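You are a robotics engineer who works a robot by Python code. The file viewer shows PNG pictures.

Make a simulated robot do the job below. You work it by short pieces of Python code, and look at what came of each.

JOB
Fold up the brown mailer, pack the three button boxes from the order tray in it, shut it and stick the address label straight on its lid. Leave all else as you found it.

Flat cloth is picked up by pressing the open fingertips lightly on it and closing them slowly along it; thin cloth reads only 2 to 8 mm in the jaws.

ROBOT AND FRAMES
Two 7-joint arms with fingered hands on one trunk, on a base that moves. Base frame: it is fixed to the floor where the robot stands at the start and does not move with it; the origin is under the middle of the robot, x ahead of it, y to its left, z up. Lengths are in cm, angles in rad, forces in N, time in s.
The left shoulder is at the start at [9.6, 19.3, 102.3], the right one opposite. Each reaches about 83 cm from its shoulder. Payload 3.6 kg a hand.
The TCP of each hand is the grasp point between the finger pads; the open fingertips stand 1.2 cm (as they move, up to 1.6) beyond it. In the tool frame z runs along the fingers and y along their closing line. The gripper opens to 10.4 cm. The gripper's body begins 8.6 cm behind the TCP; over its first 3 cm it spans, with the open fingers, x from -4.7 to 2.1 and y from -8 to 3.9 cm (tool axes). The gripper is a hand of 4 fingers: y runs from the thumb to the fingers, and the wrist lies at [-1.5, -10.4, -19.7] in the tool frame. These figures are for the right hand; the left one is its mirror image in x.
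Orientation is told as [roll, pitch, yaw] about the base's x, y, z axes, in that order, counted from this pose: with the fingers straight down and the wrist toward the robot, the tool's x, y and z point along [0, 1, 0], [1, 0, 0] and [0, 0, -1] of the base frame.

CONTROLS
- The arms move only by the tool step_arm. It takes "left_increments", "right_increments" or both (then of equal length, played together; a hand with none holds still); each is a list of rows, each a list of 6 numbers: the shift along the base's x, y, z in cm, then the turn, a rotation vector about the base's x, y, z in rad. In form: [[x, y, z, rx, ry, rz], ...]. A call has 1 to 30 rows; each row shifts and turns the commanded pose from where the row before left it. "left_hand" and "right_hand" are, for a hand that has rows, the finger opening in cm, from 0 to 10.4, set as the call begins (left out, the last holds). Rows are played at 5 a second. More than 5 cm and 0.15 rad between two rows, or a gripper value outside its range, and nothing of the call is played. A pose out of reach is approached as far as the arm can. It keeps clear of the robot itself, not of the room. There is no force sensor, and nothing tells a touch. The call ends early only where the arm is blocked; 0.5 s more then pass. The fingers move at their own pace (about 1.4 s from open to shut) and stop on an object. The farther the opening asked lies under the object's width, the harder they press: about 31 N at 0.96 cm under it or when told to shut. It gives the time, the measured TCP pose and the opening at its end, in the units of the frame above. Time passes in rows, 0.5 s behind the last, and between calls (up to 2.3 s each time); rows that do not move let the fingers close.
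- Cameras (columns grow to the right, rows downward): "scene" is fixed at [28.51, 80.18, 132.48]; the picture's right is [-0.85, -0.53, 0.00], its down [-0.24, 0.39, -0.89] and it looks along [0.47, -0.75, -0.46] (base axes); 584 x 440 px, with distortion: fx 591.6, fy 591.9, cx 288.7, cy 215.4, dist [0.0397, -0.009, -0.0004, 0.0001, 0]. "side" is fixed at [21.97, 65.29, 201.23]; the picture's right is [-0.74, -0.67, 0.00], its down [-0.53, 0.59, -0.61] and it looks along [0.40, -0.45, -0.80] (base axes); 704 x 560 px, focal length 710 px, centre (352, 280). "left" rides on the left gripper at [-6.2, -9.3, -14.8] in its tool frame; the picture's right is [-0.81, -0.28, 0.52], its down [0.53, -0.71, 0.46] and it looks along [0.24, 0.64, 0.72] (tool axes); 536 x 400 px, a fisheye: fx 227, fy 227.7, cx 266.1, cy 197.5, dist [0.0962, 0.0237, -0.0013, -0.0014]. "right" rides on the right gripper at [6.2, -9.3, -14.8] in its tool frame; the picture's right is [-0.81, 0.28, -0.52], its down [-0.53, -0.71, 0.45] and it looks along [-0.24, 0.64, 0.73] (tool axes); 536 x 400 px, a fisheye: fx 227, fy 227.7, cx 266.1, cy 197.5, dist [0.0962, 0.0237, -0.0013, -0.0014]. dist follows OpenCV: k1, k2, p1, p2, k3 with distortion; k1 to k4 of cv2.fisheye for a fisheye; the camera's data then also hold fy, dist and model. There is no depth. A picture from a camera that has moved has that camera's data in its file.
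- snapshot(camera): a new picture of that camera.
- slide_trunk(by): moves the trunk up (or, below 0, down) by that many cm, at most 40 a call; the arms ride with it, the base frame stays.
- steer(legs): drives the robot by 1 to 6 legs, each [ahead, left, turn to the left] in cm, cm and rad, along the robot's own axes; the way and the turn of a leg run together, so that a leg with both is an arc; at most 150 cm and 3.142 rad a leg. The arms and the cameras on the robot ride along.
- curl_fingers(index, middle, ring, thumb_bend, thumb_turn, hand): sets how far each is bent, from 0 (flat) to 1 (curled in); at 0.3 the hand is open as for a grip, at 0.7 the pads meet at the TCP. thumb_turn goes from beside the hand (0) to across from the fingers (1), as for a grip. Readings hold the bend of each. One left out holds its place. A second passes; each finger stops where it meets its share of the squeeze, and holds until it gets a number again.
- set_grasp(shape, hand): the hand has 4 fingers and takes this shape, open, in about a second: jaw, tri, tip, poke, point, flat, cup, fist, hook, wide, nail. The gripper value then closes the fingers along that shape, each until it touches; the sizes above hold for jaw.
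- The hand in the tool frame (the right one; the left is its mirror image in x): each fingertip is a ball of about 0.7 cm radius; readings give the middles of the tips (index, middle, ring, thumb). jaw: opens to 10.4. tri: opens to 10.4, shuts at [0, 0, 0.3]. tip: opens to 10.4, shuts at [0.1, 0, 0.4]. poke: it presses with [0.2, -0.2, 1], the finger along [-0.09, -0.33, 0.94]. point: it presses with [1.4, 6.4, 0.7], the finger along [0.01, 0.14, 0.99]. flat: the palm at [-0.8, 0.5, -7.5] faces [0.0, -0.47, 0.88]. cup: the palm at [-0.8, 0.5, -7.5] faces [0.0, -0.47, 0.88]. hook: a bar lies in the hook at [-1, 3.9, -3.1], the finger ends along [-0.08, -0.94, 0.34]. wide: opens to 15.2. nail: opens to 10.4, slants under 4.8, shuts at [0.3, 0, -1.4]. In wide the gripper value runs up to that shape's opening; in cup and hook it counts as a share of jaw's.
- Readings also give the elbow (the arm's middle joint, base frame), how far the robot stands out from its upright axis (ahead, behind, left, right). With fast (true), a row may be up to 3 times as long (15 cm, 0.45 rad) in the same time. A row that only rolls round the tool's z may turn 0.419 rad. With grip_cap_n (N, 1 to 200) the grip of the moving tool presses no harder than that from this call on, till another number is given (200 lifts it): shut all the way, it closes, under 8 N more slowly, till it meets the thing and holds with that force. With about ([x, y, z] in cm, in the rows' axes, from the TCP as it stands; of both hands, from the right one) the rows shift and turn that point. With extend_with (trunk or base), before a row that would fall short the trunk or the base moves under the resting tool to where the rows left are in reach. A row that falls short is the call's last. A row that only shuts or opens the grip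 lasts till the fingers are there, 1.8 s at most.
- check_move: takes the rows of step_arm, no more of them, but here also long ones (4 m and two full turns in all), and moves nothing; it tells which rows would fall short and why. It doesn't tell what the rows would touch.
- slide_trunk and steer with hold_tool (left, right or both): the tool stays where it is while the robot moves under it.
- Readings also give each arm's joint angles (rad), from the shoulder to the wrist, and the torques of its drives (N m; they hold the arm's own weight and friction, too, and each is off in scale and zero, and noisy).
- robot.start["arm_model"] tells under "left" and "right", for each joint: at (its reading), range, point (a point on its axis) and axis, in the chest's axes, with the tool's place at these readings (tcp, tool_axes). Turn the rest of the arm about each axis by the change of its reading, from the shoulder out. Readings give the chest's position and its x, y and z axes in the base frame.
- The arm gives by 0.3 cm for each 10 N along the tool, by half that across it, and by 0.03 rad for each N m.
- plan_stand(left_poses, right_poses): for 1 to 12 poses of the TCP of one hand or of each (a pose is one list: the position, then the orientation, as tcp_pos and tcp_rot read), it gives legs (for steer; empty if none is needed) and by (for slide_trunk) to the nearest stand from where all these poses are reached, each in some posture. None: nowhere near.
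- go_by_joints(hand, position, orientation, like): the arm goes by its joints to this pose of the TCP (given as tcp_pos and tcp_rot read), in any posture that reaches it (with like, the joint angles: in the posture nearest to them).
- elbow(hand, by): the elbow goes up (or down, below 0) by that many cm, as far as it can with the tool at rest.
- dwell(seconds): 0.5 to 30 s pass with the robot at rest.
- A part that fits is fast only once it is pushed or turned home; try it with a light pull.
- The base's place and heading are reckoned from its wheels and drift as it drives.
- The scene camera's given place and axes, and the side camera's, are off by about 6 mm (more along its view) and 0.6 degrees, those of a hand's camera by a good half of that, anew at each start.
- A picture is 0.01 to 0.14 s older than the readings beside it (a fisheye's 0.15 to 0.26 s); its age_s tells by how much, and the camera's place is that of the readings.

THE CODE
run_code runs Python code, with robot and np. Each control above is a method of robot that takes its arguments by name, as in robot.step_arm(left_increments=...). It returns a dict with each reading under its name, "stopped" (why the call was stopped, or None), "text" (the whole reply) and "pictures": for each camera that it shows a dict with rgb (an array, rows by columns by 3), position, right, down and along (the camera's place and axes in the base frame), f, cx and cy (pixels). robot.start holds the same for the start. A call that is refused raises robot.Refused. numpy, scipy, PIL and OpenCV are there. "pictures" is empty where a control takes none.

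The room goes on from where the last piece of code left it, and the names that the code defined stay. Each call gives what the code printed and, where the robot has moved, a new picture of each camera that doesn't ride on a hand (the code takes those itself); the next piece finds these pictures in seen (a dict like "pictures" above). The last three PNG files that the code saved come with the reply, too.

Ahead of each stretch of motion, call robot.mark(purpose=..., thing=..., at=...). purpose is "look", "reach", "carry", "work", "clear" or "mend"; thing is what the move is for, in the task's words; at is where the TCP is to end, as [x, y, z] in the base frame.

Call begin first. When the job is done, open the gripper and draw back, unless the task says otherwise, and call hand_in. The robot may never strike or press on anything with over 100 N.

Request:
begin()

```text
The code runs in /workdir/runs/start0.
time_s: 0.0
left_tcp_pos: [43.16, 37.92, 103.34]
left_tcp_rot: [-0.001, 0.001, 0.0]
left_opening: 10.37
left_shape: jaw
left_bend: [0.3, 0.3, 0.3, 0.3, 0.97]
left_fingertips: [[-0.63, 5.8, 0.31], [1.08, 5.88, 0.46], [2.79, 6.02, 0.01], [0.07, -5.89, 0.25]]
left_joint angles: [0.976, 1.691, 0.319, 2.019, 1.677, -1.527, 0.483]
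left_joint torques: [5.72, 8.53, 5.93, -1.02, -0.27, 0.75, 0.04]
left_elbow: [10.72, 49.98, 107.34]
right_tcp_pos: [53.7, -5.3, 109.71]
right_tcp_rot: [-0.001, -0.001, -0.001]
right_opening: 10.34
right_shape: jaw
right_bend: [0.3, 0.3, 0.3, 0.3, 0.97]
right_fingertips: [[0.57, 5.82, 0.33], [-1.18, 5.92, 0.38], [-2.89, 5.86, 0.0], [-0.03, -5.82, 0.18]]
right_joint angles: [2.506, 0.41, -1.038, 1.653, -1.887, 1.963, -2.051]
right_joint torques: [13.74, -1.41, 3.92, -0.57, -0.64, -0.23, 0.06]
right_elbow: [37.48, -29.61, 112.09]
trunk travel left (down, up): [-25.0, 28.6]
robot x, y, heading: [-0.29, -0.22, 0.002]
stands out: [61.3, 29.2, 56.9, 36.8]
chest position: [8.11, 0.05, 103.5]
chest axes: [[0.8012, 0.0, -0.5984], [0.0, 1.0, 0.0], [0.5984, 0.0, 0.8012]]
at 0 s; pictures: scene, side
```

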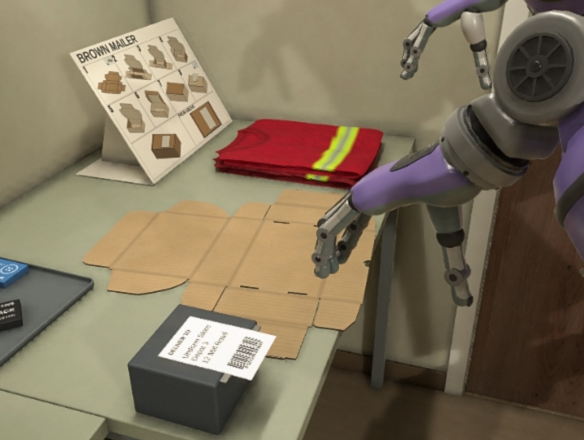

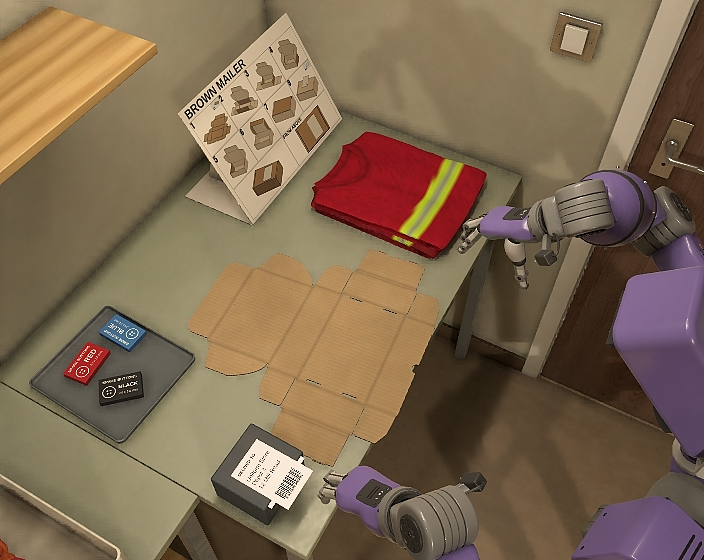

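```python
import numpy as np, cv2, os
from PIL import Image
print(robot.start.keys())
print(robot.start['arm_model'])
print([m for m in dir(robot) if not m.startswith('_')])
P={}
for c in ['scene','side','left','right']:
    r=robot.snapshot(camera=c)
    P[c]=r['pictures'][c]
    print(c,{k:v for k,v in P[c].items() if k!='rgb'})
def up(img,box,s,name):
    x0,y0,x1,y1=box
    im=cv2.resize(img[y0:y1,x0:x1],None,fx=s,fy=s,interpolation=cv2.INTER_CUBIC)
    Image.fromarray(im).save(name)
up(P['scene']['rgb'],(60,10,250,190),5,'a.png')
up(P['left']['rgb'],(0,0,536,400),2,'b.png')
up(P['right']['rgb'],(0,0,536,400),2,'c.png')
```

```text
dict_keys(['stopped', 'text', 'time_s', 'left_tcp_pos', 'left_tcp_rot', 'left_opening', 'left_shape', 'left_bend', 'left_fingertips', 'left_joint angles', 'left_joint torques', 'left_elbow', 'right_tcp_pos', 'right_tcp_rot', 'right_opening', 'right_shape', 'right_bend', 'right_fingertips', 'right_joint angles', 'right_joint torques', 'right_elbow', 'trunk travel left (down, up)', 'robot x, y, heading', 'stands out', 'chest position', 'chest axes', 'pictures', 'arm_model'])
{'left': {'at': [0.97564, 1.69122, 0.31974, 2.01865, 1.67709, -1.52664, 0.48293], 'range': [[-1.15192, 2.96706], [-0.40143, 2.56563], [-2.56563, 2.56563], [0.03491, 2.51327], [-2.86234, 2.86234], [-2.00713, 2.00713], [-3.00197, 3.00197]], 'point': [[2.0, 12.46, 0.0], [2.0, 19.26, 0.0], [1.07, 28.55, 0.63], [-0.31, 50.12, 4.91], [2.45, 48.41, 14.01], [8.13, 39.33, 30.4], [13.41, 39.33, 28.87]], 'axis': [[0.0, -1.0, 0.0], [0.5606, 0.0, 0.8281], [0.0995, -0.9927, -0.0674], [0.9566, 0.1141, -0.268], [-0.2899, 0.4639, -0.8371], [-0.1301, -0.8857, -0.4457], [-0.96, 0.0002, 0.2799]], 'slides': [False, False, False, False, False, False, False], 'tcp': [28.3, 37.82, 20.85], 'tool_axes':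 [[0.0002, 1.0, -0.0002], [0.8013, 0.0, 0.5983], [0.5983, -0.0003, -0.8013]]}, 'right': {'at': [2.50594, 0.41085, -1.0376, 1.65318, -1.88618, 1.96367, -2.05041], 'range': [[-1.15192, 2.96706], [-0.40143, 2.56563], [-2.56563, 2.56563], [0.03491, 2.51327], [-2.86234, 2.86234], [-2.00713, 2.00713], [-3.00197, 3.00197]], 'point': [[2.0, -12.46, 0.0], [2.0, -19.26, 0.0], [7.1, -23.0, 6.9], [18.39, -29.42, 24.7], [17.63, -22.84, 31.74], [12.75, -6.78, 41.84], [18.04, -6.78, 40.31]], 'axis': [[0.0, -1.0, 0.0], [0.8047, 0.0, -0.5937], [0.5443, -0.3994, 0.7377], [-0.8135, -0.4659, 0.348], [-0.2488, 0.8197, 0.5159], [-0.2473, 0.4613, -0.8521], [0.9603, -0.0001, -0.2788]], 'slides': [False, False, False, False, False, False, False], 'tcp': [32.93, -5.29, 32.31], 'tool_axes': [[0.0, 1.0, -0.0003], [0.8006, 0.0002, 0.5992], [0.5992, -0.0002, -0.8006]]}}
['Refused', 'start']
scene {'position': array([ 28.51,  80.18, 132.48]), 'right': array([-0.8508, -0.5254,  0.    ]), 'down': array([-0.2425,  0.3927, -0.8871]), 'along': array([ 0.4661, -0.7548, -0.4615]), 'f': 591.6, 'cx': 288.7, 'cy': 215.4, 'fy': 591.9, 'dist': array([ 0.0397, -0.009 , -0.0004,  0.0001,  0.    ]), 'model': 'radial', 'age_s': 0.104}
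side {'position': array([ 21.97,  65.29, 201.23]), 'right': array([-0.7438, -0.6684,  0.    ]), 'down': array([-0.5321,  0.5922, -0.6051]), 'along': array([ 0.4044, -0.4501, -0.7961]), 'f': 709.9, 'cx': 352.0, 'cy': 280.0, 'age_s': 0.069}
left {'position': array([ 33.93,  31.63, 117.99]), 'right': array([-0.2742, -0.8102, -0.518 ]), 'down': array([-0.7131,  0.5327, -0.4558]), 'along': array([ 0.6452,  0.2444, -0.7239]), 'f': 227.0, 'cx': 266.1, 'cy': 197.5, 'fy': 227.7, 'dist': array([ 0.0962,  0.0237, -0.0013, -0.0014]), 'model': 'fisheye', 'age_s': 0.248}
right {'position': array([ 44.63,   0.92, 124.41]), 'right': array([ 0.2746, -0.8102,  0.5179]), 'down': array([-0.7131, -0.5328, -0.4556]), 'along': array([ 0.645 , -0.2442, -0.7241]), 'f': 227.0, 'cx': 266.1, 'cy': 197.5, 'fy': 227.7, 'dist': array([ 0.0962,  0.0237, -0.0013, -0.0014]), 'model': 'fisheye', 'age_s': 0.208}
at 0 s; pictures: a.png, b.png, c.png
```

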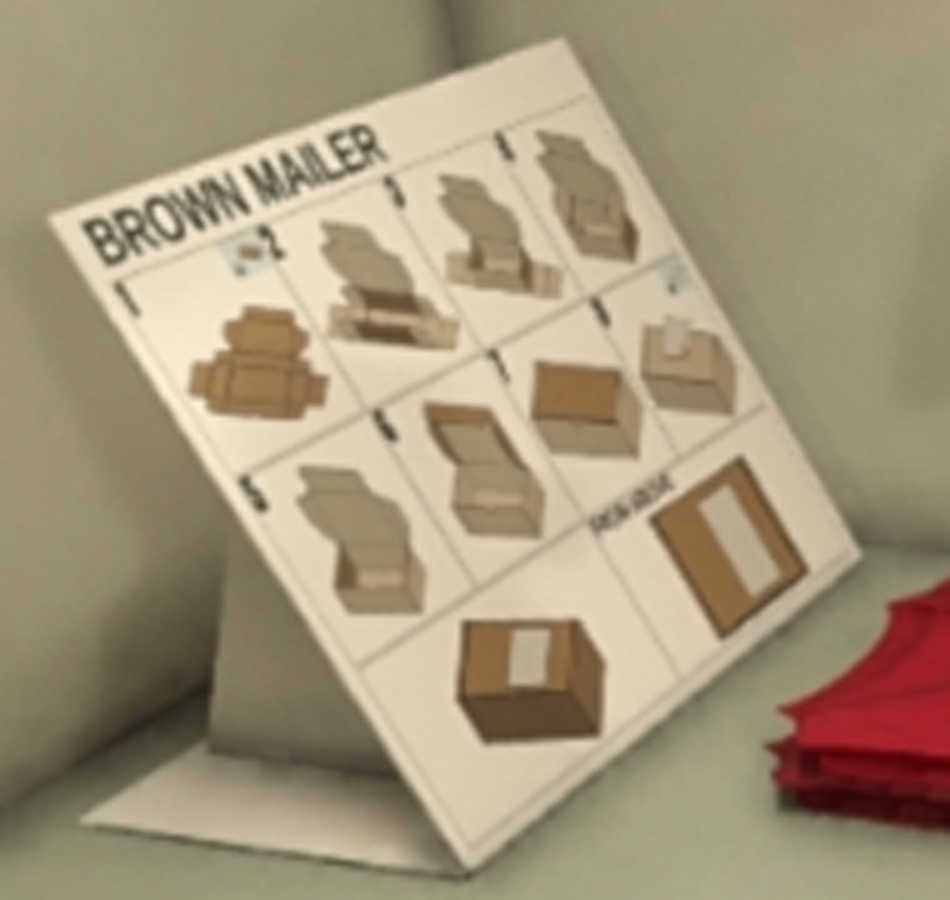

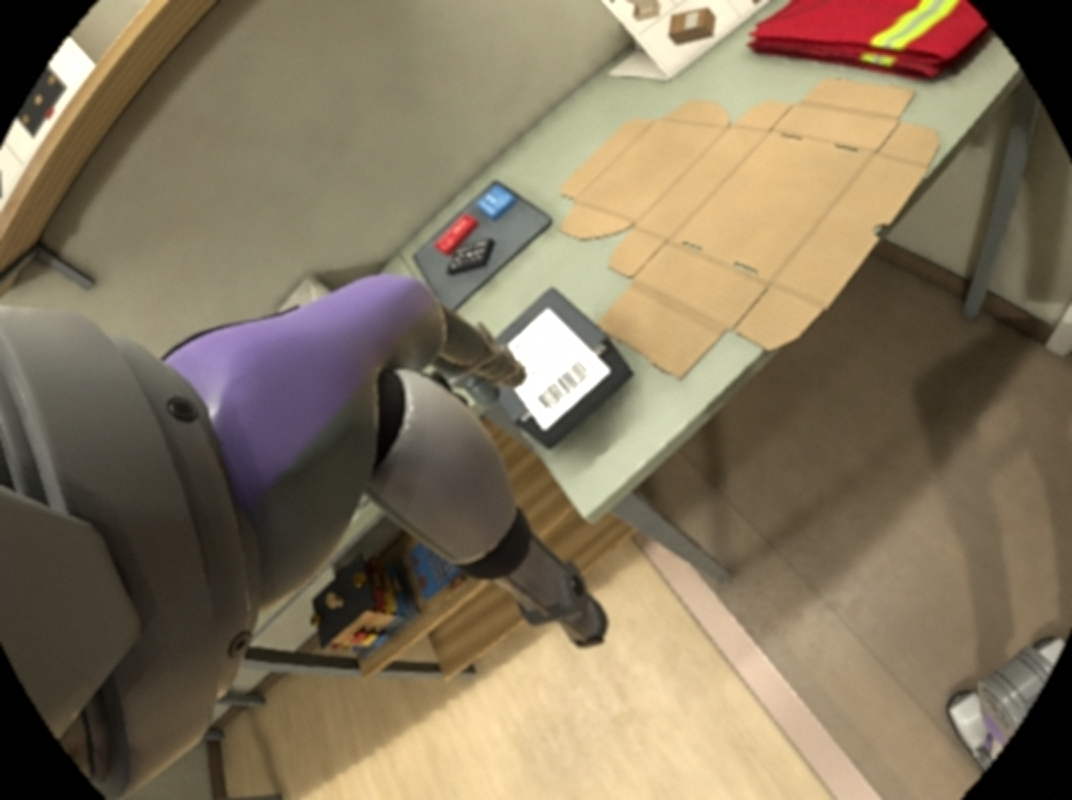

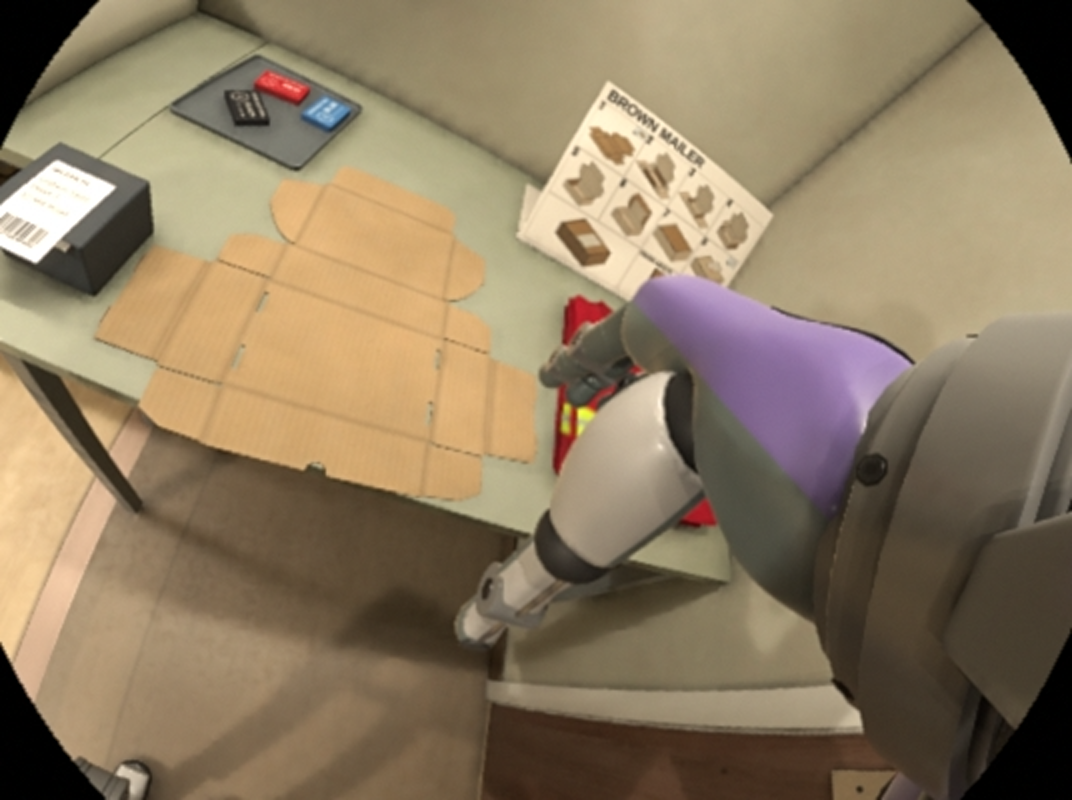

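```python
def avg(c,n=6):
    ims=[]
    for i in range(n):
        p=robot.snapshot(camera=c)['pictures'][c]
        ims.append(p['rgb'].astype(np.float32))
    p=dict(p); p['rgb']=np.clip(np.mean(ims,0),0,255).astype(np.uint8)
    return p
P0={c:avg(c,8) for c in ['scene','side','left','right']}
def Kof(p): return np.array([[p['f'],0,p['cx']],[0,p.get('fy',p['f']),p['cy']],[0,0,1.]])
def Rof(p): return np.array([p['right'],p['down'],p['along']],float)
def ray(p,uv):
    uv=np.array(uv,float).reshape(-1,1,2)
    K=Kof(p)
    if p.get('model')=='fisheye':
        n=cv2.fisheye.undistortPoints(uv,K,np.array(p['dist'],float))
    elif 'dist' in p:
        n=cv2.undistortPoints(uv,K,np.array(p['dist'],float))
    else:
        n=cv2.undistortPoints(uv,K,None)
    n=n.reshape(-1,2)
    d=np.c_[n,np.ones(len(n))]@Rof(p)
    return d/np.linalg.norm(d,axis=1,keepdims=True)
def proj(p,X):
    X=np.array(X,float).reshape(-1,3)
    c=(X-p['position'])@Rof(p).T
    if p.get('model')=='fisheye':
        r=np.hypot(c[:,0],c[:,1]); th=np.arctan2(r,c[:,2]); k=p['dist']
        td=th*(1+k[0]*th**2+k[1]*th**4+k[2]*th**6+k[3]*th**8)
        s=td/np.maximum(r,1e-9)
        return np.c_[p['cx']+p['f']*c[:,0]*s,p['cy']+p['fy']*c[:,1]*s]
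    x=c[:,0]/c[:,2]; y=c[:,1]/c[:,2]
    if 'dist' in p:
        k1,k2,p1,p2,k3=p['dist']; r2=x*x+y*y; f=1+k1*r2+k2*r2*r2+k3*r2**3
        x,y=x*f+2*p1*x*y+p2*(r2+2*x*x), y*f+p1*(r2+2*y*y)+2*p2*x*y
    return np.c_[p['cx']+p['f']*x,p['cy']+p.get('fy',p['f'])*y]
def onz(p,uv,z):
    d=ray(p,uv); t=(z-p['position'][2])/d[:,2]
    return p['position']+d*t[:,None]
def tri(obs):
    A=np.zeros((3,3));b=np.zeros(3)
    for p,uv in obs:
        d=ray(p,uv)[0]; M=np.eye(3)-np.outer(d,d); A+=M; b+=M@p['position']
    X=np.linalg.solve(A,b)
    return X,[np.round(proj(p,X)[0]-np.array(uv),1) for p,uv in obs]
def rect(img,pts,w,h):
    H=cv2.getPerspectiveTransform(np.float32(pts),np.float32([[0,0],[w,0],[w,h],[0,h]]))
    return cv2.warpPerspective(img,H,(w,h),flags=cv2.INTER_LANCZOS4)
a=rect(P0['scene']['rgb'],[(69.5,53),(172.5,17.5),(232,120.5),(153.5,184)],1100,1100)
Image.fromarray(a).save('a.png')
a=rect(P0['side']['rgb'],[(177,114),(288,13),(343,120),(251,223)],1100,1100)
Image.fromarray(a).save('b.png')
up(P0['side']['rgb'],(170,230,450,480),4,'c.png')
```

```text
at 0 s; pictures: a.png, b.png, c.png
```

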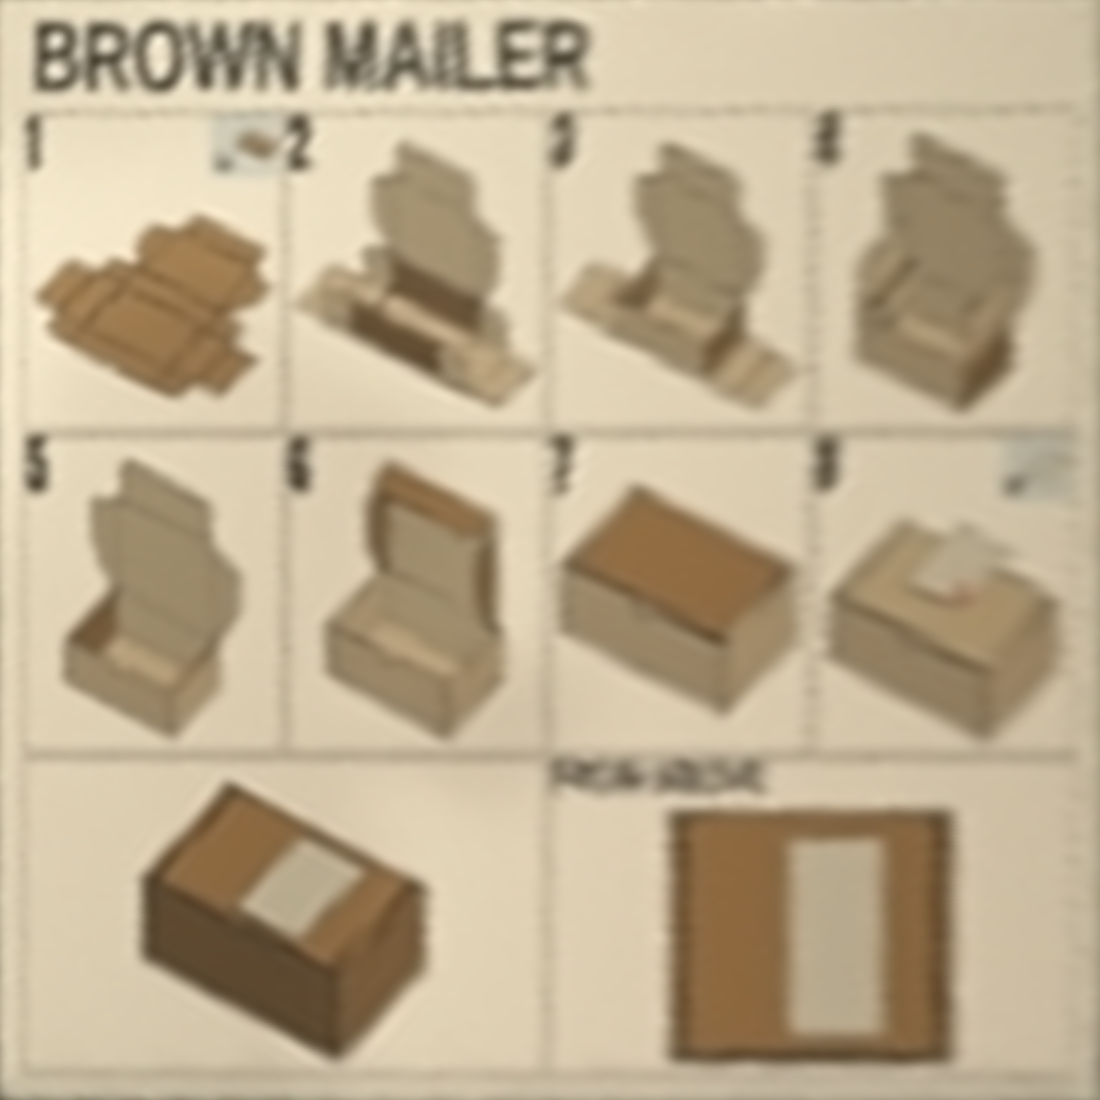

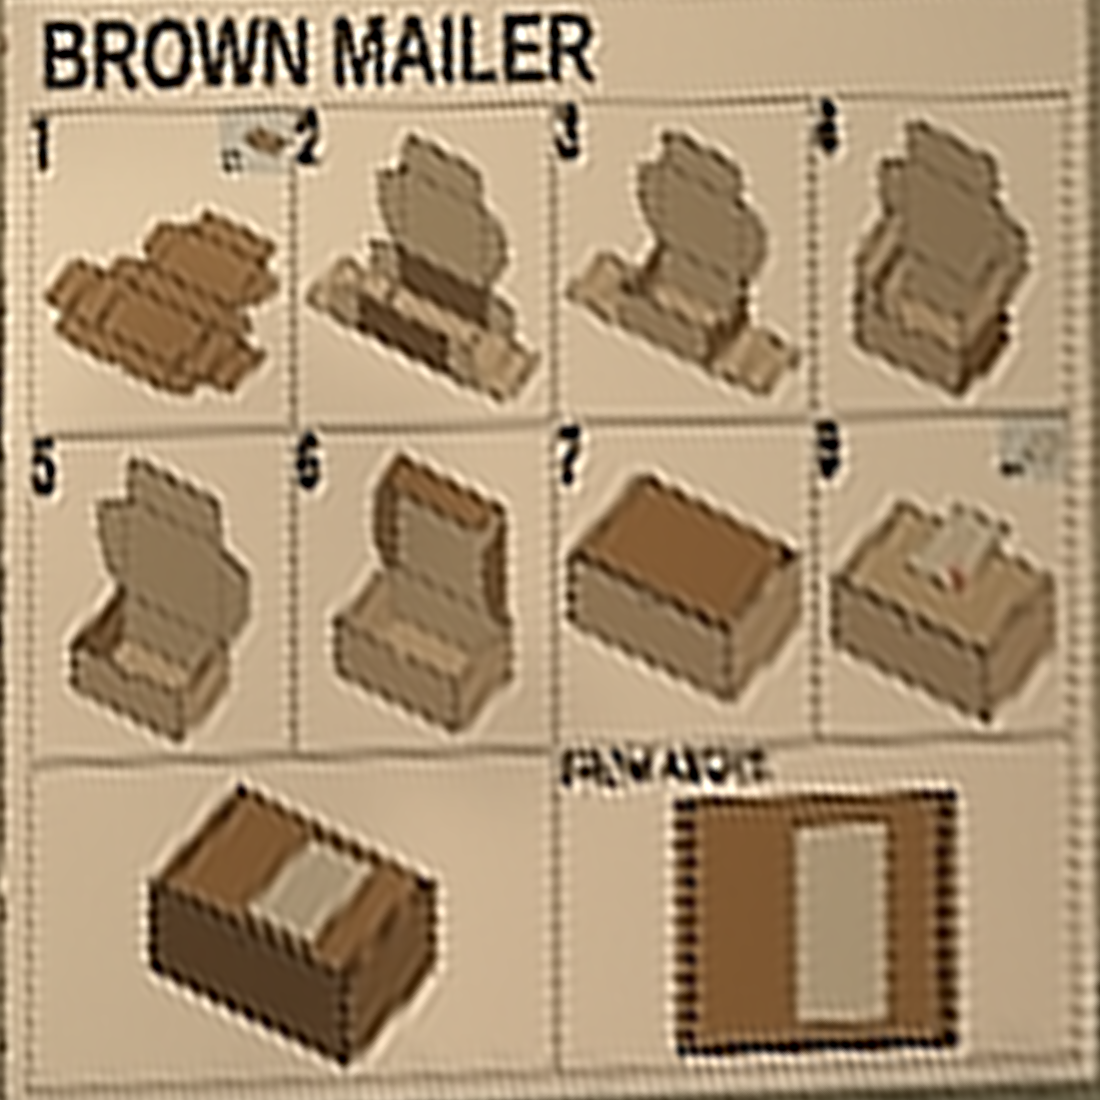

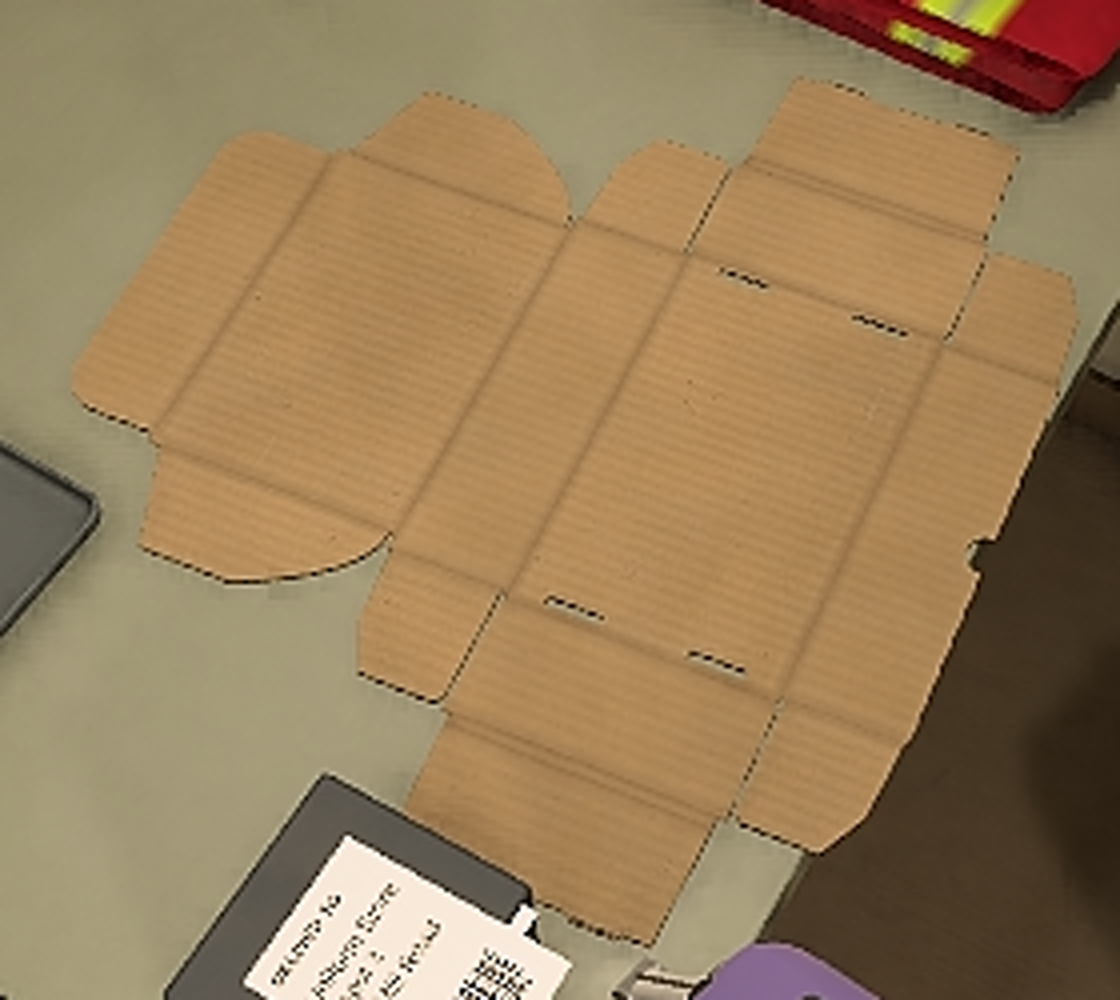

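```python
up(P0['scene']['rgb'],(70,170,400,370),4,'a.png')
up(P0['right']['rgb'],(40,70,290,260),5,'b.png')
up(P0['left']['rgb'],(270,30,490,200),5,'c.png')
```

```text
at 0 s; pictures: a.png, b.png, c.png
```

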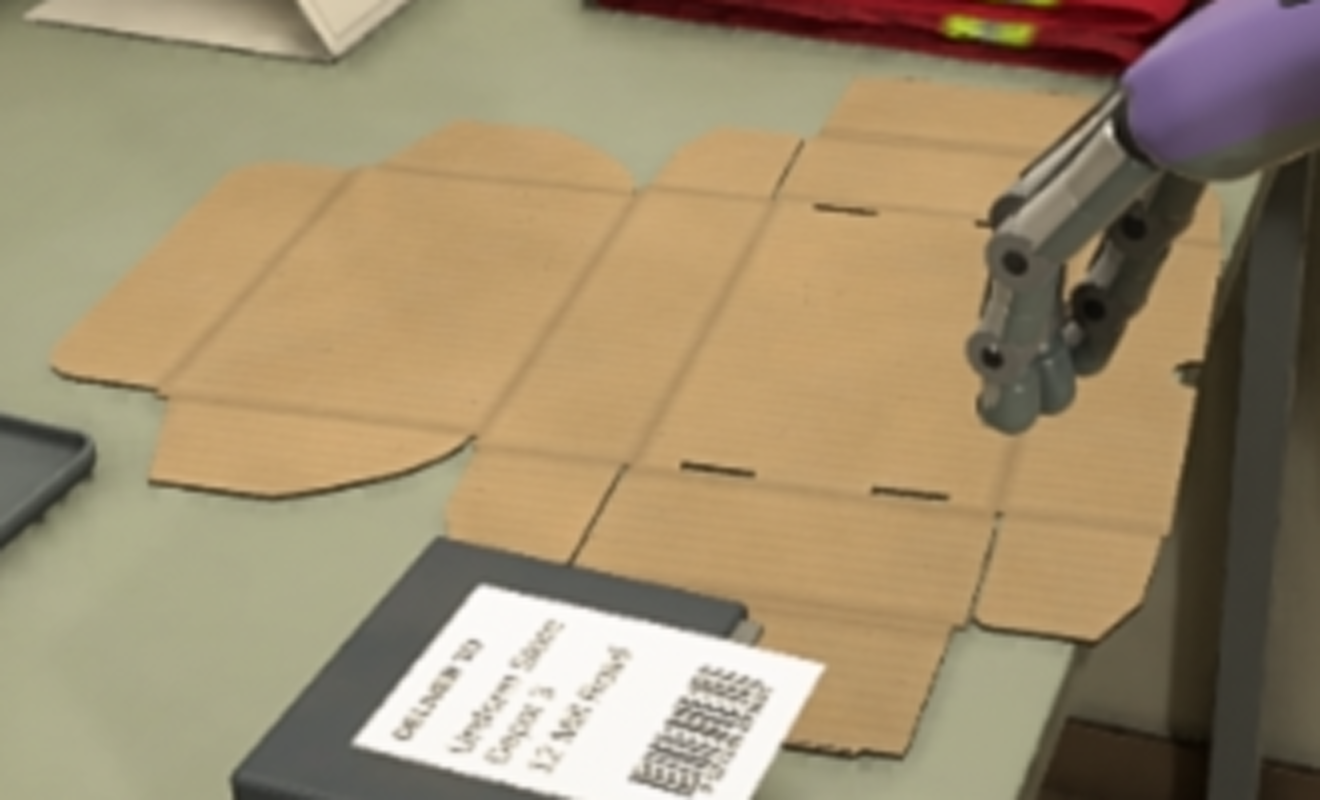

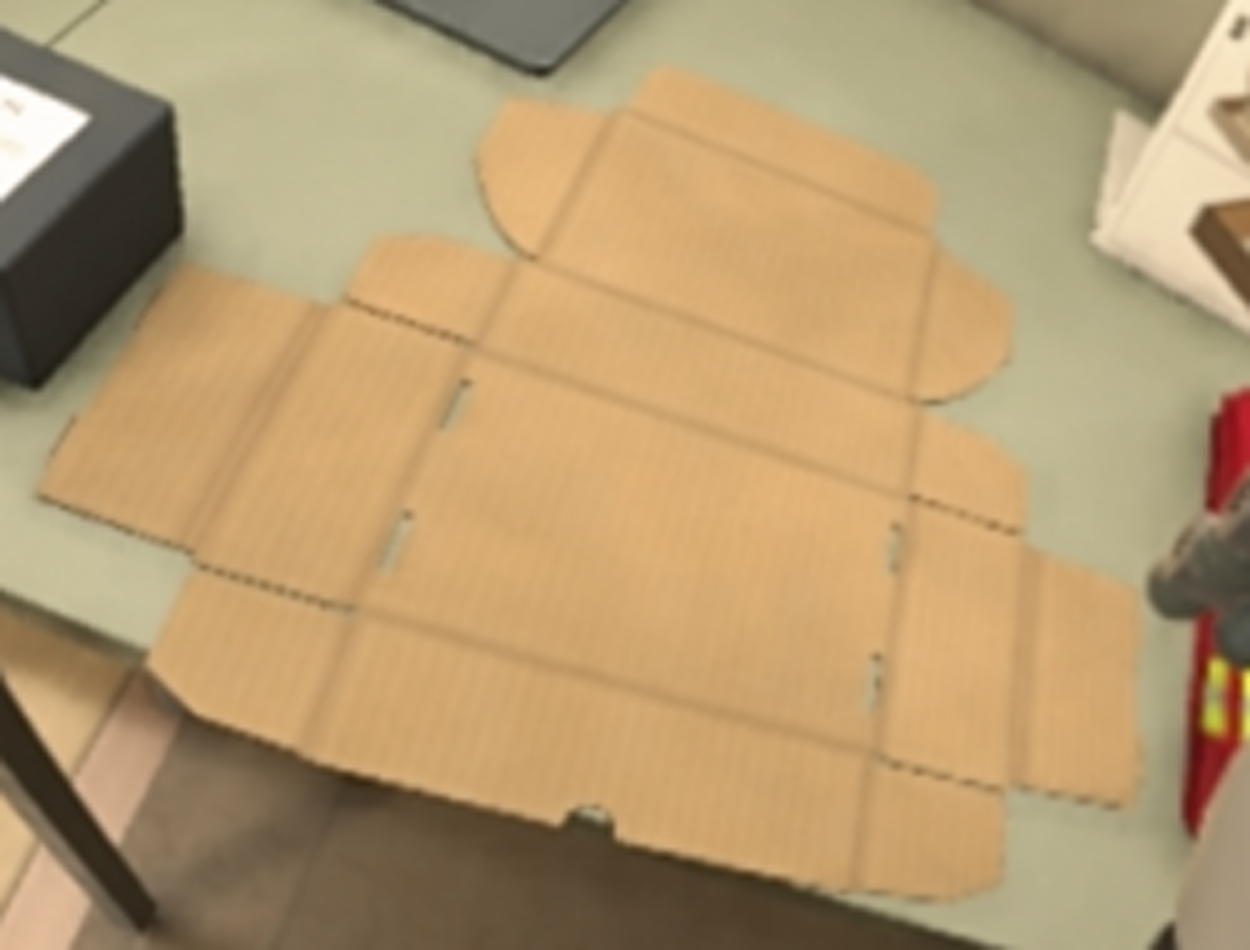

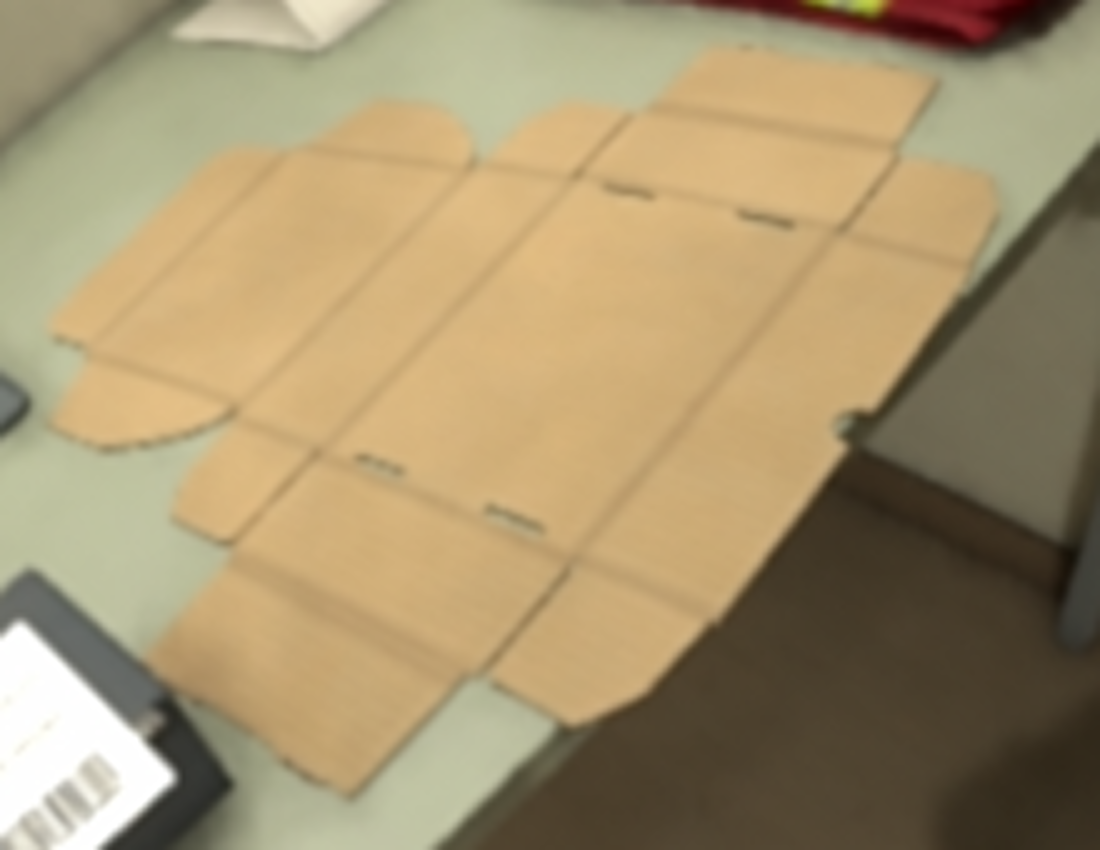

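```python
def S(x,y): return (70+(x+.5)/4-.5,170+(y+.5)/4-.5)
def D(x,y): return (170+(x+.5)/4-.5,230+(y+.5)/4-.5)
def Rr(x,y): return (40+(x+.5)/5-.5,70+(y+.5)/5-.5)
def L(x,y): return (270+(x+.5)/5-.5,30+(y+.5)/5-.5)
obs={
'slotLB':dict(scene=S(718,469),side=D(574,608),right=Rr(456,405),left=L(379,465)),
'slotLF':dict(scene=S(910,493),side=D(717,662),right=Rr(397,541),left=L(514,518)),
'slotRB':dict(scene=S(846,209),side=D(745,279),right=Rr(894,548),left=L(629,191)),
'slotRF':dict(side=D(880,325),right=Rr(875,682),left=L(766,218)),
'cLF':dict(scene=S(999,514),side=D(779,700),right=Rr(354,608),left=L(573,562)),
'cLB':dict(scene=S(630,464),side=D(505,593),right=Rr(474,344),left=L(322,452)),
'cRB':dict(scene=S(776,198),side=D(688,252),right=Rr(910,497),left=L(577,177)),
'cRF':dict(side=D(945,342),right=Rr(876,760),left=L(838,233)),
'hL':dict(scene=S(477,437),side=D(392,536),right=Rr(537,258),left=L(236,410)),
'hR':dict(scene=S(637,192),side=D(574,224),right=Rr(915,401),left=L(474,165)),
'dustL':dict(scene=S(150,483),side=D(141,547),right=Rr(508,99),left=L(49,425)),
'inLF':dict(scene=S(906,755),side=D(653,945),right=Rr(38,496),left=L(352,797)),
'inRF':dict(side=D(1020,152),right=Rr(1135,808),left=L(940,78)),
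'earLF':dict(scene=S(1098,640),side=D(820,853),right=Rr(146,668),left=L(575,728)),
'labFR':dict(scene=S(826,664),side=D(572,964),left=L(178,777)),
'labBR':dict(scene=S(481,585),side=D(346,836),left=L(21,619),right=Rr(92,118)),
'labBL':dict(scene=S(353,744),side=D(244,984)),
'card':dict(scene=S(333,60),left=L(318,50),right=Rr(1092,238)),
}
for k,o in obs.items():
    X,e=tri([(P0[c],uv) for c,uv in o.items()])
    print(k,np.round(X,2),e)
```

```text
slotLB [72.81 19.81 80.87] [array([0.3, 3.1]), array([ 0.4, -3.9]), array([-1.9, -0.3]), array([ 0.1, -0.2])]
slotLF [65.74 17.36 80.89] [array([0.5, 3.3]), array([ 0.4, -4. ]), array([-2. , -0.1]), array([-0.2, -0.2])]
slotRB [79.55 -0.18 81.02] [array([1. , 2.9]), array([ 0.6, -3.4]), array([-1.9, -0.5]), array([-0.1, -0.7])]
slotRF [72.65 -2.77 80.43] [array([-0. , -2.8]), array([-1.8,  0.5]), array([0.1, 0.8])]
cLF [62.26 16.86 80.83] [array([0.2, 3.9]), array([ 0.4, -4.1]), array([-2.5,  0. ]), array([ 0. , -0.8])]
cLB [75.9  21.33 80.86] [array([-0.1,  3.2]), array([ 0.7, -4.3]), array([-2.3,  0.4]), array([-0.4, -0.4])]
cRB [82.97  0.48 80.92] [array([1. , 2.9]), array([ 0.7, -3.3]), array([-1.8, -0.6]), array([-0.2, -0.7])]
cRF [69.67 -4.51 79.89] [array([ 0. , -2.8]), array([-1.7, -0.1]), array([0.5, 1.2])]
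hL [82.4  22.75 80.7 ] [array([-0.7,  2.7]), array([ 0.4, -4.3]), array([-2.6,  0.3]), array([ 0.4, -0.5])]
hR [88.92  3.05 80.83] [array([1.4, 2.5]), array([ 0.3, -3.9]), array([-1.8, -0.5]), array([-0.2, -0.1])]
dustL [91.09 31.35 80.63] [array([-0.6,  1.9]), array([ 0.7, -4.3]), array([-1.9, -0. ]), array([0.1, 0.4])]
inLF [58.6  29.66 80.66] [array([-0.1,  3.9]), array([-0.1, -4.7]), array([-2.5,  0.5]), array([-0.1, -0. ])]
inRF [ 74.27 -16.62  80.52] [array([ 0.4, -2.8]), array([-2.1, -0. ]), array([0.4, 0.6])]
earLF [55.82 21.4  80.78] [array([0.6, 4.1]), array([ 0.2, -4.3]), array([-2.3, -0.2]), array([ 0.1, -0.3])]
labFR [57.96 34.84 88.34] [array([1.9, 3.1]), array([ 0.8, -3.6]), array([-2.3,  1. ])]
labBR [69.53 36.92 87.91] [array([-0.9,  2.9]), array([ 0.5, -4.9]), array([-0.2,  0.7]), array([-2.3,  0.4])]
labBL [66.59 45.28 89.63] [array([ 0.1, -0. ]), array([-0.,  0.])]
card [111.72  -0.44  81.  ] [array([-0.8,  1.1]), array([ 0.7, -1.2]), array([-0.6, -0.2])]
at 0 s; pictures: none, as the robot has not moved
```

```python
from scipy.optimize import least_squares
from scipy.spatial.transform import Rotation as Rot
cams=['scene','side','left','right']
def corr(p,v):
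    q=dict(p); R=Rof(p)
    q['position']=p['position']+v[:3]@R
    R2=Rot.from_rotvec(v[3:]).as_matrix()@R
    q['right'],q['down'],q['along']=R2
    return q
flat=[k for k in obs if not k.startswith('lab') and k!='card']
keys=list(obs)
X0=np.array([tri([(P0[c],uv) for c,uv in obs[k].items()])[0] for k in keys])
sig={'scene':[.45,.45,.8,.007,.007,.007],'side':[.45,.45,.8,.007,.007,.007],'left':[.25,.25,.35,.005,.005,.005],'right':[.25,.25,.35,.005,.005,.005]}
def res(x):
    r=[];C={}
    for i,c in enumerate(cams):
        v=x[6*i:6*i+6]; C[c]=corr(P0[c],v); r+=list(v/np.array(sig[c]))
    z=x[24]; X=x[25:].reshape(-1,3)
    for k,Xi in zip(keys,X):
        for c,uv in obs[k].items(): r+=list((proj(C[c],Xi)[0]-uv)/0.5)
        if k in flat: r.append((Xi[2]-z)/0.05)
    return np.array(r)
s=least_squares(res,np.r_[np.zeros(24),80.8,X0.ravel()])
CV={c:s.x[6*i:6*i+6] for i,c in enumerate(cams)}
print({c:np.round(v,4) for c,v in CV.items()},s.x[24],s.cost)
cov=np.linalg.inv(s.jac.T@s.jac); print(np.sqrt(np.diag(cov))[24:28])
XB=dict(zip(keys,s.x[25:].reshape(-1,3)))
for k in keys: print(k,np.round(XB[k],2))
ZT=s.x[24]
def fix(p,c): return corr(p,CV[c])
def topview(p,z,x0,x1,y0,y1,s=10,grid=5):
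    xs=np.arange(x1,x0,-1/s); ys=np.arange(y1,y0,-1/s)
    Y,X=np.meshgrid(ys,xs)
    uv=proj(p,np.c_[X.ravel(),Y.ravel(),np.full(X.size,z)]).astype(np.float32)
    im=cv2.remap(p['rgb'],uv[:,0].reshape(X.shape),uv[:,1].reshape(X.shape),cv2.INTER_CUBIC)
    if grid:
        o=im.copy()
        for x in np.arange(np.ceil(x0/grid)*grid,x1,grid):
            r=int(round((x1-x)*s)); cv2.line(o,(0,r),(im.shape[1],r),(0,0,255),1); cv2.putText(im,'%g'%x,(0,r),0,.45,(255,255,0),1);cv2.putText(o,'%g'%x,(0,r),0,.45,(255,255,0),1)
        for y in np.arange(np.ceil(y0/grid)*grid,y1,grid):
            c=int(round((y1-y)*s)); cv2.line(o,(c,0),(c,im.shape[0]),(0,0,255),1); cv2.putText(im,'%g'%y,(c,12),0,.45,(255,255,0),1);cv2.putText(o,'%g'%y,(c,12),0,.45,(255,255,0),1)
        im=cv2.addWeighted(im,.75,o,.25,0)
    return im
Image.fromarray(topview(fix(P0['side'],'side'),ZT,45,135,-50,70,10)).save('a.png')
```

```text
{'scene': array([ 0.1143,  0.0119, -0.3591,  0.0073, -0.0004, -0.0102]), 'side': array([ 0.0704, -0.2975,  0.2328, -0.0034, -0.0006, -0.0029]), 'left': array([-0.0469,  0.0197,  0.0062,  0.0007, -0.0038, -0.0002]), 'right': array([-0.0482,  0.0147,  0.0859,  0.0012,  0.004 ,  0.0048])} 80.38789622630226 19.25425981831919
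[0.37704533 0.34437114 0.23131063 0.37879127]
slotLB [73.02 19.61 80.41]
slotLF [65.91 17.16 80.4 ]
slotRB [79.88 -0.58 80.4 ]
slotRF [72.73 -3.03 80.4 ]
cLF [62.38 16.66 80.39]
cLB [76.12 21.14 80.41]
cRB [83.27  0.12 80.39]
cRF [69.48 -4.53 80.37]
hL [82.53 22.58 80.39]
hR [89.2   2.78 80.38]
dustL [91.25 31.24 80.38]
inLF [58.67 29.56 80.36]
inRF [ 74.44 -16.96  80.39]
earLF [55.9  21.25 80.37]
labFR [58.46 34.47 87.53]
labBR [69.62 36.81 87.66]
labBL [67.97 44.27 87.67]
card [111.2   -0.24  80.81]
at 0 s; pictures: a.png
```

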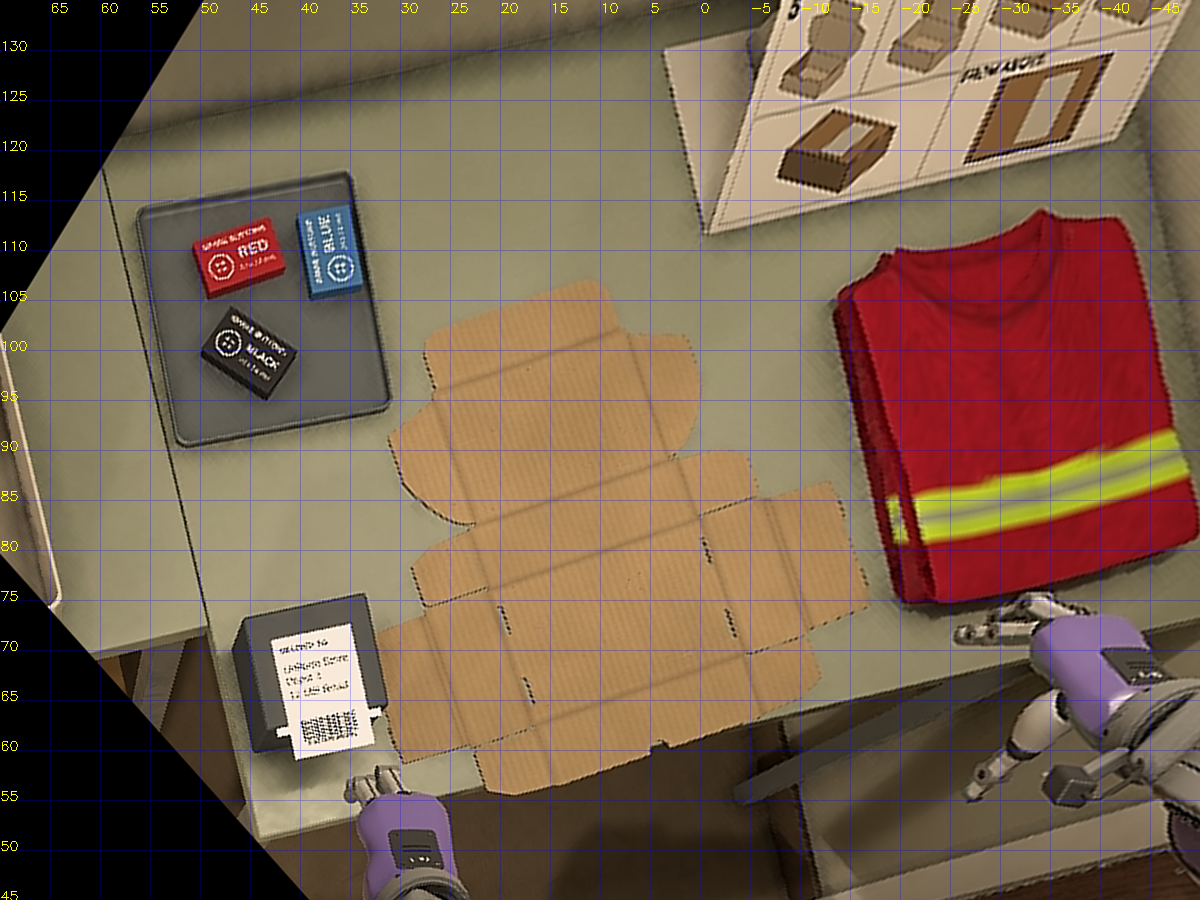

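```python
C0=np.mean([XB[k] for k in ['cLF','cLB','cRB','cRF']],0)
dl=XB['cLF']-XB['cRF']+XB['cLB']-XB['cRB']; YAW=np.arctan2(-dl[0],dl[1]); print(C0,np.degrees(YAW))
def Rz(a): return Rot.from_rotvec([0,0,a]).as_matrix()
def topb(p,O,yaw,z,u0,u1,v0,v1,s=20,grid=2):
    xs=np.arange(u1,u0,-1/s); ys=np.arange(v1,v0,-1/s)
    Y,X=np.meshgrid(ys,xs)
    W=np.c_[X.ravel(),Y.ravel(),np.full(X.size,z)]@Rz(yaw).T+O
    uv=proj(p,W).astype(np.float32)
    im=cv2.remap(p['rgb'],uv[:,0].reshape(X.shape),uv[:,1].reshape(X.shape),cv2.INTER_CUBIC)
    if grid:
        o=im.copy()
        for x in np.arange(np.ceil(u0/grid)*grid,u1,grid):
            r=int(round((u1-x)*s)); cv2.line(o,(0,r),(im.shape[1],r),(0,0,255),1)
        for y in np.arange(np.ceil(v0/grid)*grid,v1,grid):
            c=int(round((v1-y)*s)); cv2.line(o,(c,0),(c,im.shape[0]),(0,0,255),1)
        im=cv2.addWeighted(im,.82,o,.18,0)
        for x in np.arange(np.ceil(u0/grid)*grid,u1,grid):
            r=int(round((u1-x)*s)); cv2.putText(im,'%g'%x,(0,r+4),0,.42,(255,255,0),1)
        for y in np.arange(np.ceil(v0/grid)*grid,v1,grid):
            c=int(round((v1-y)*s)); cv2.putText(im,'%g'%y,(c-8,12),0,.42,(255,255,0),1)
    return im
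Image.fromarray(topb(fix(P0['side'],'side'),C0,YAW,0,-18,37,-28,28,20)).save('a.png')
Image.fromarray(topb(fix(P0['right'],'right'),C0,YAW,0,-18,37,-28,28,20)).save('b.png')
for k in keys: print(k,np.round((XB[k]-C0)@Rz(YAW),2))
```

```text
[72.81221359  8.34581756 80.39008548] 18.654867132187256
slotLB [ 3.8  10.6   0.02]
slotLF [-3.730e+00  1.056e+01  1.000e-02]
slotRB [ 3.840e+00 -1.072e+01  1.000e-02]
slotRF [-3.710e+00 -1.075e+01  1.000e-02]
cLF [-7.22 11.21 -0.  ]
cLB [ 7.22 11.06  0.02]
cRB [  7.28 -11.14   0.  ]
cRF [ -7.28 -11.14  -0.02]
hL [13.76 10.38 -0.  ]
hR [ 1.375e+01 -1.052e+01 -1.000e-02]
dustL [ 2.479e+01  1.580e+01 -1.000e-02]
inLF [-6.61 24.63 -0.03]
inRF [ -6.55 -24.5    0.  ]
earLF [-11.89  17.63  -0.02]
labFR [-5.24 29.34  7.14]
labBR [ 6.08 27.99  7.27]
labBL [ 6.9  35.58  7.28]
card [ 33.62 -20.42   0.42]
at 0 s; pictures: a.png, b.png
```

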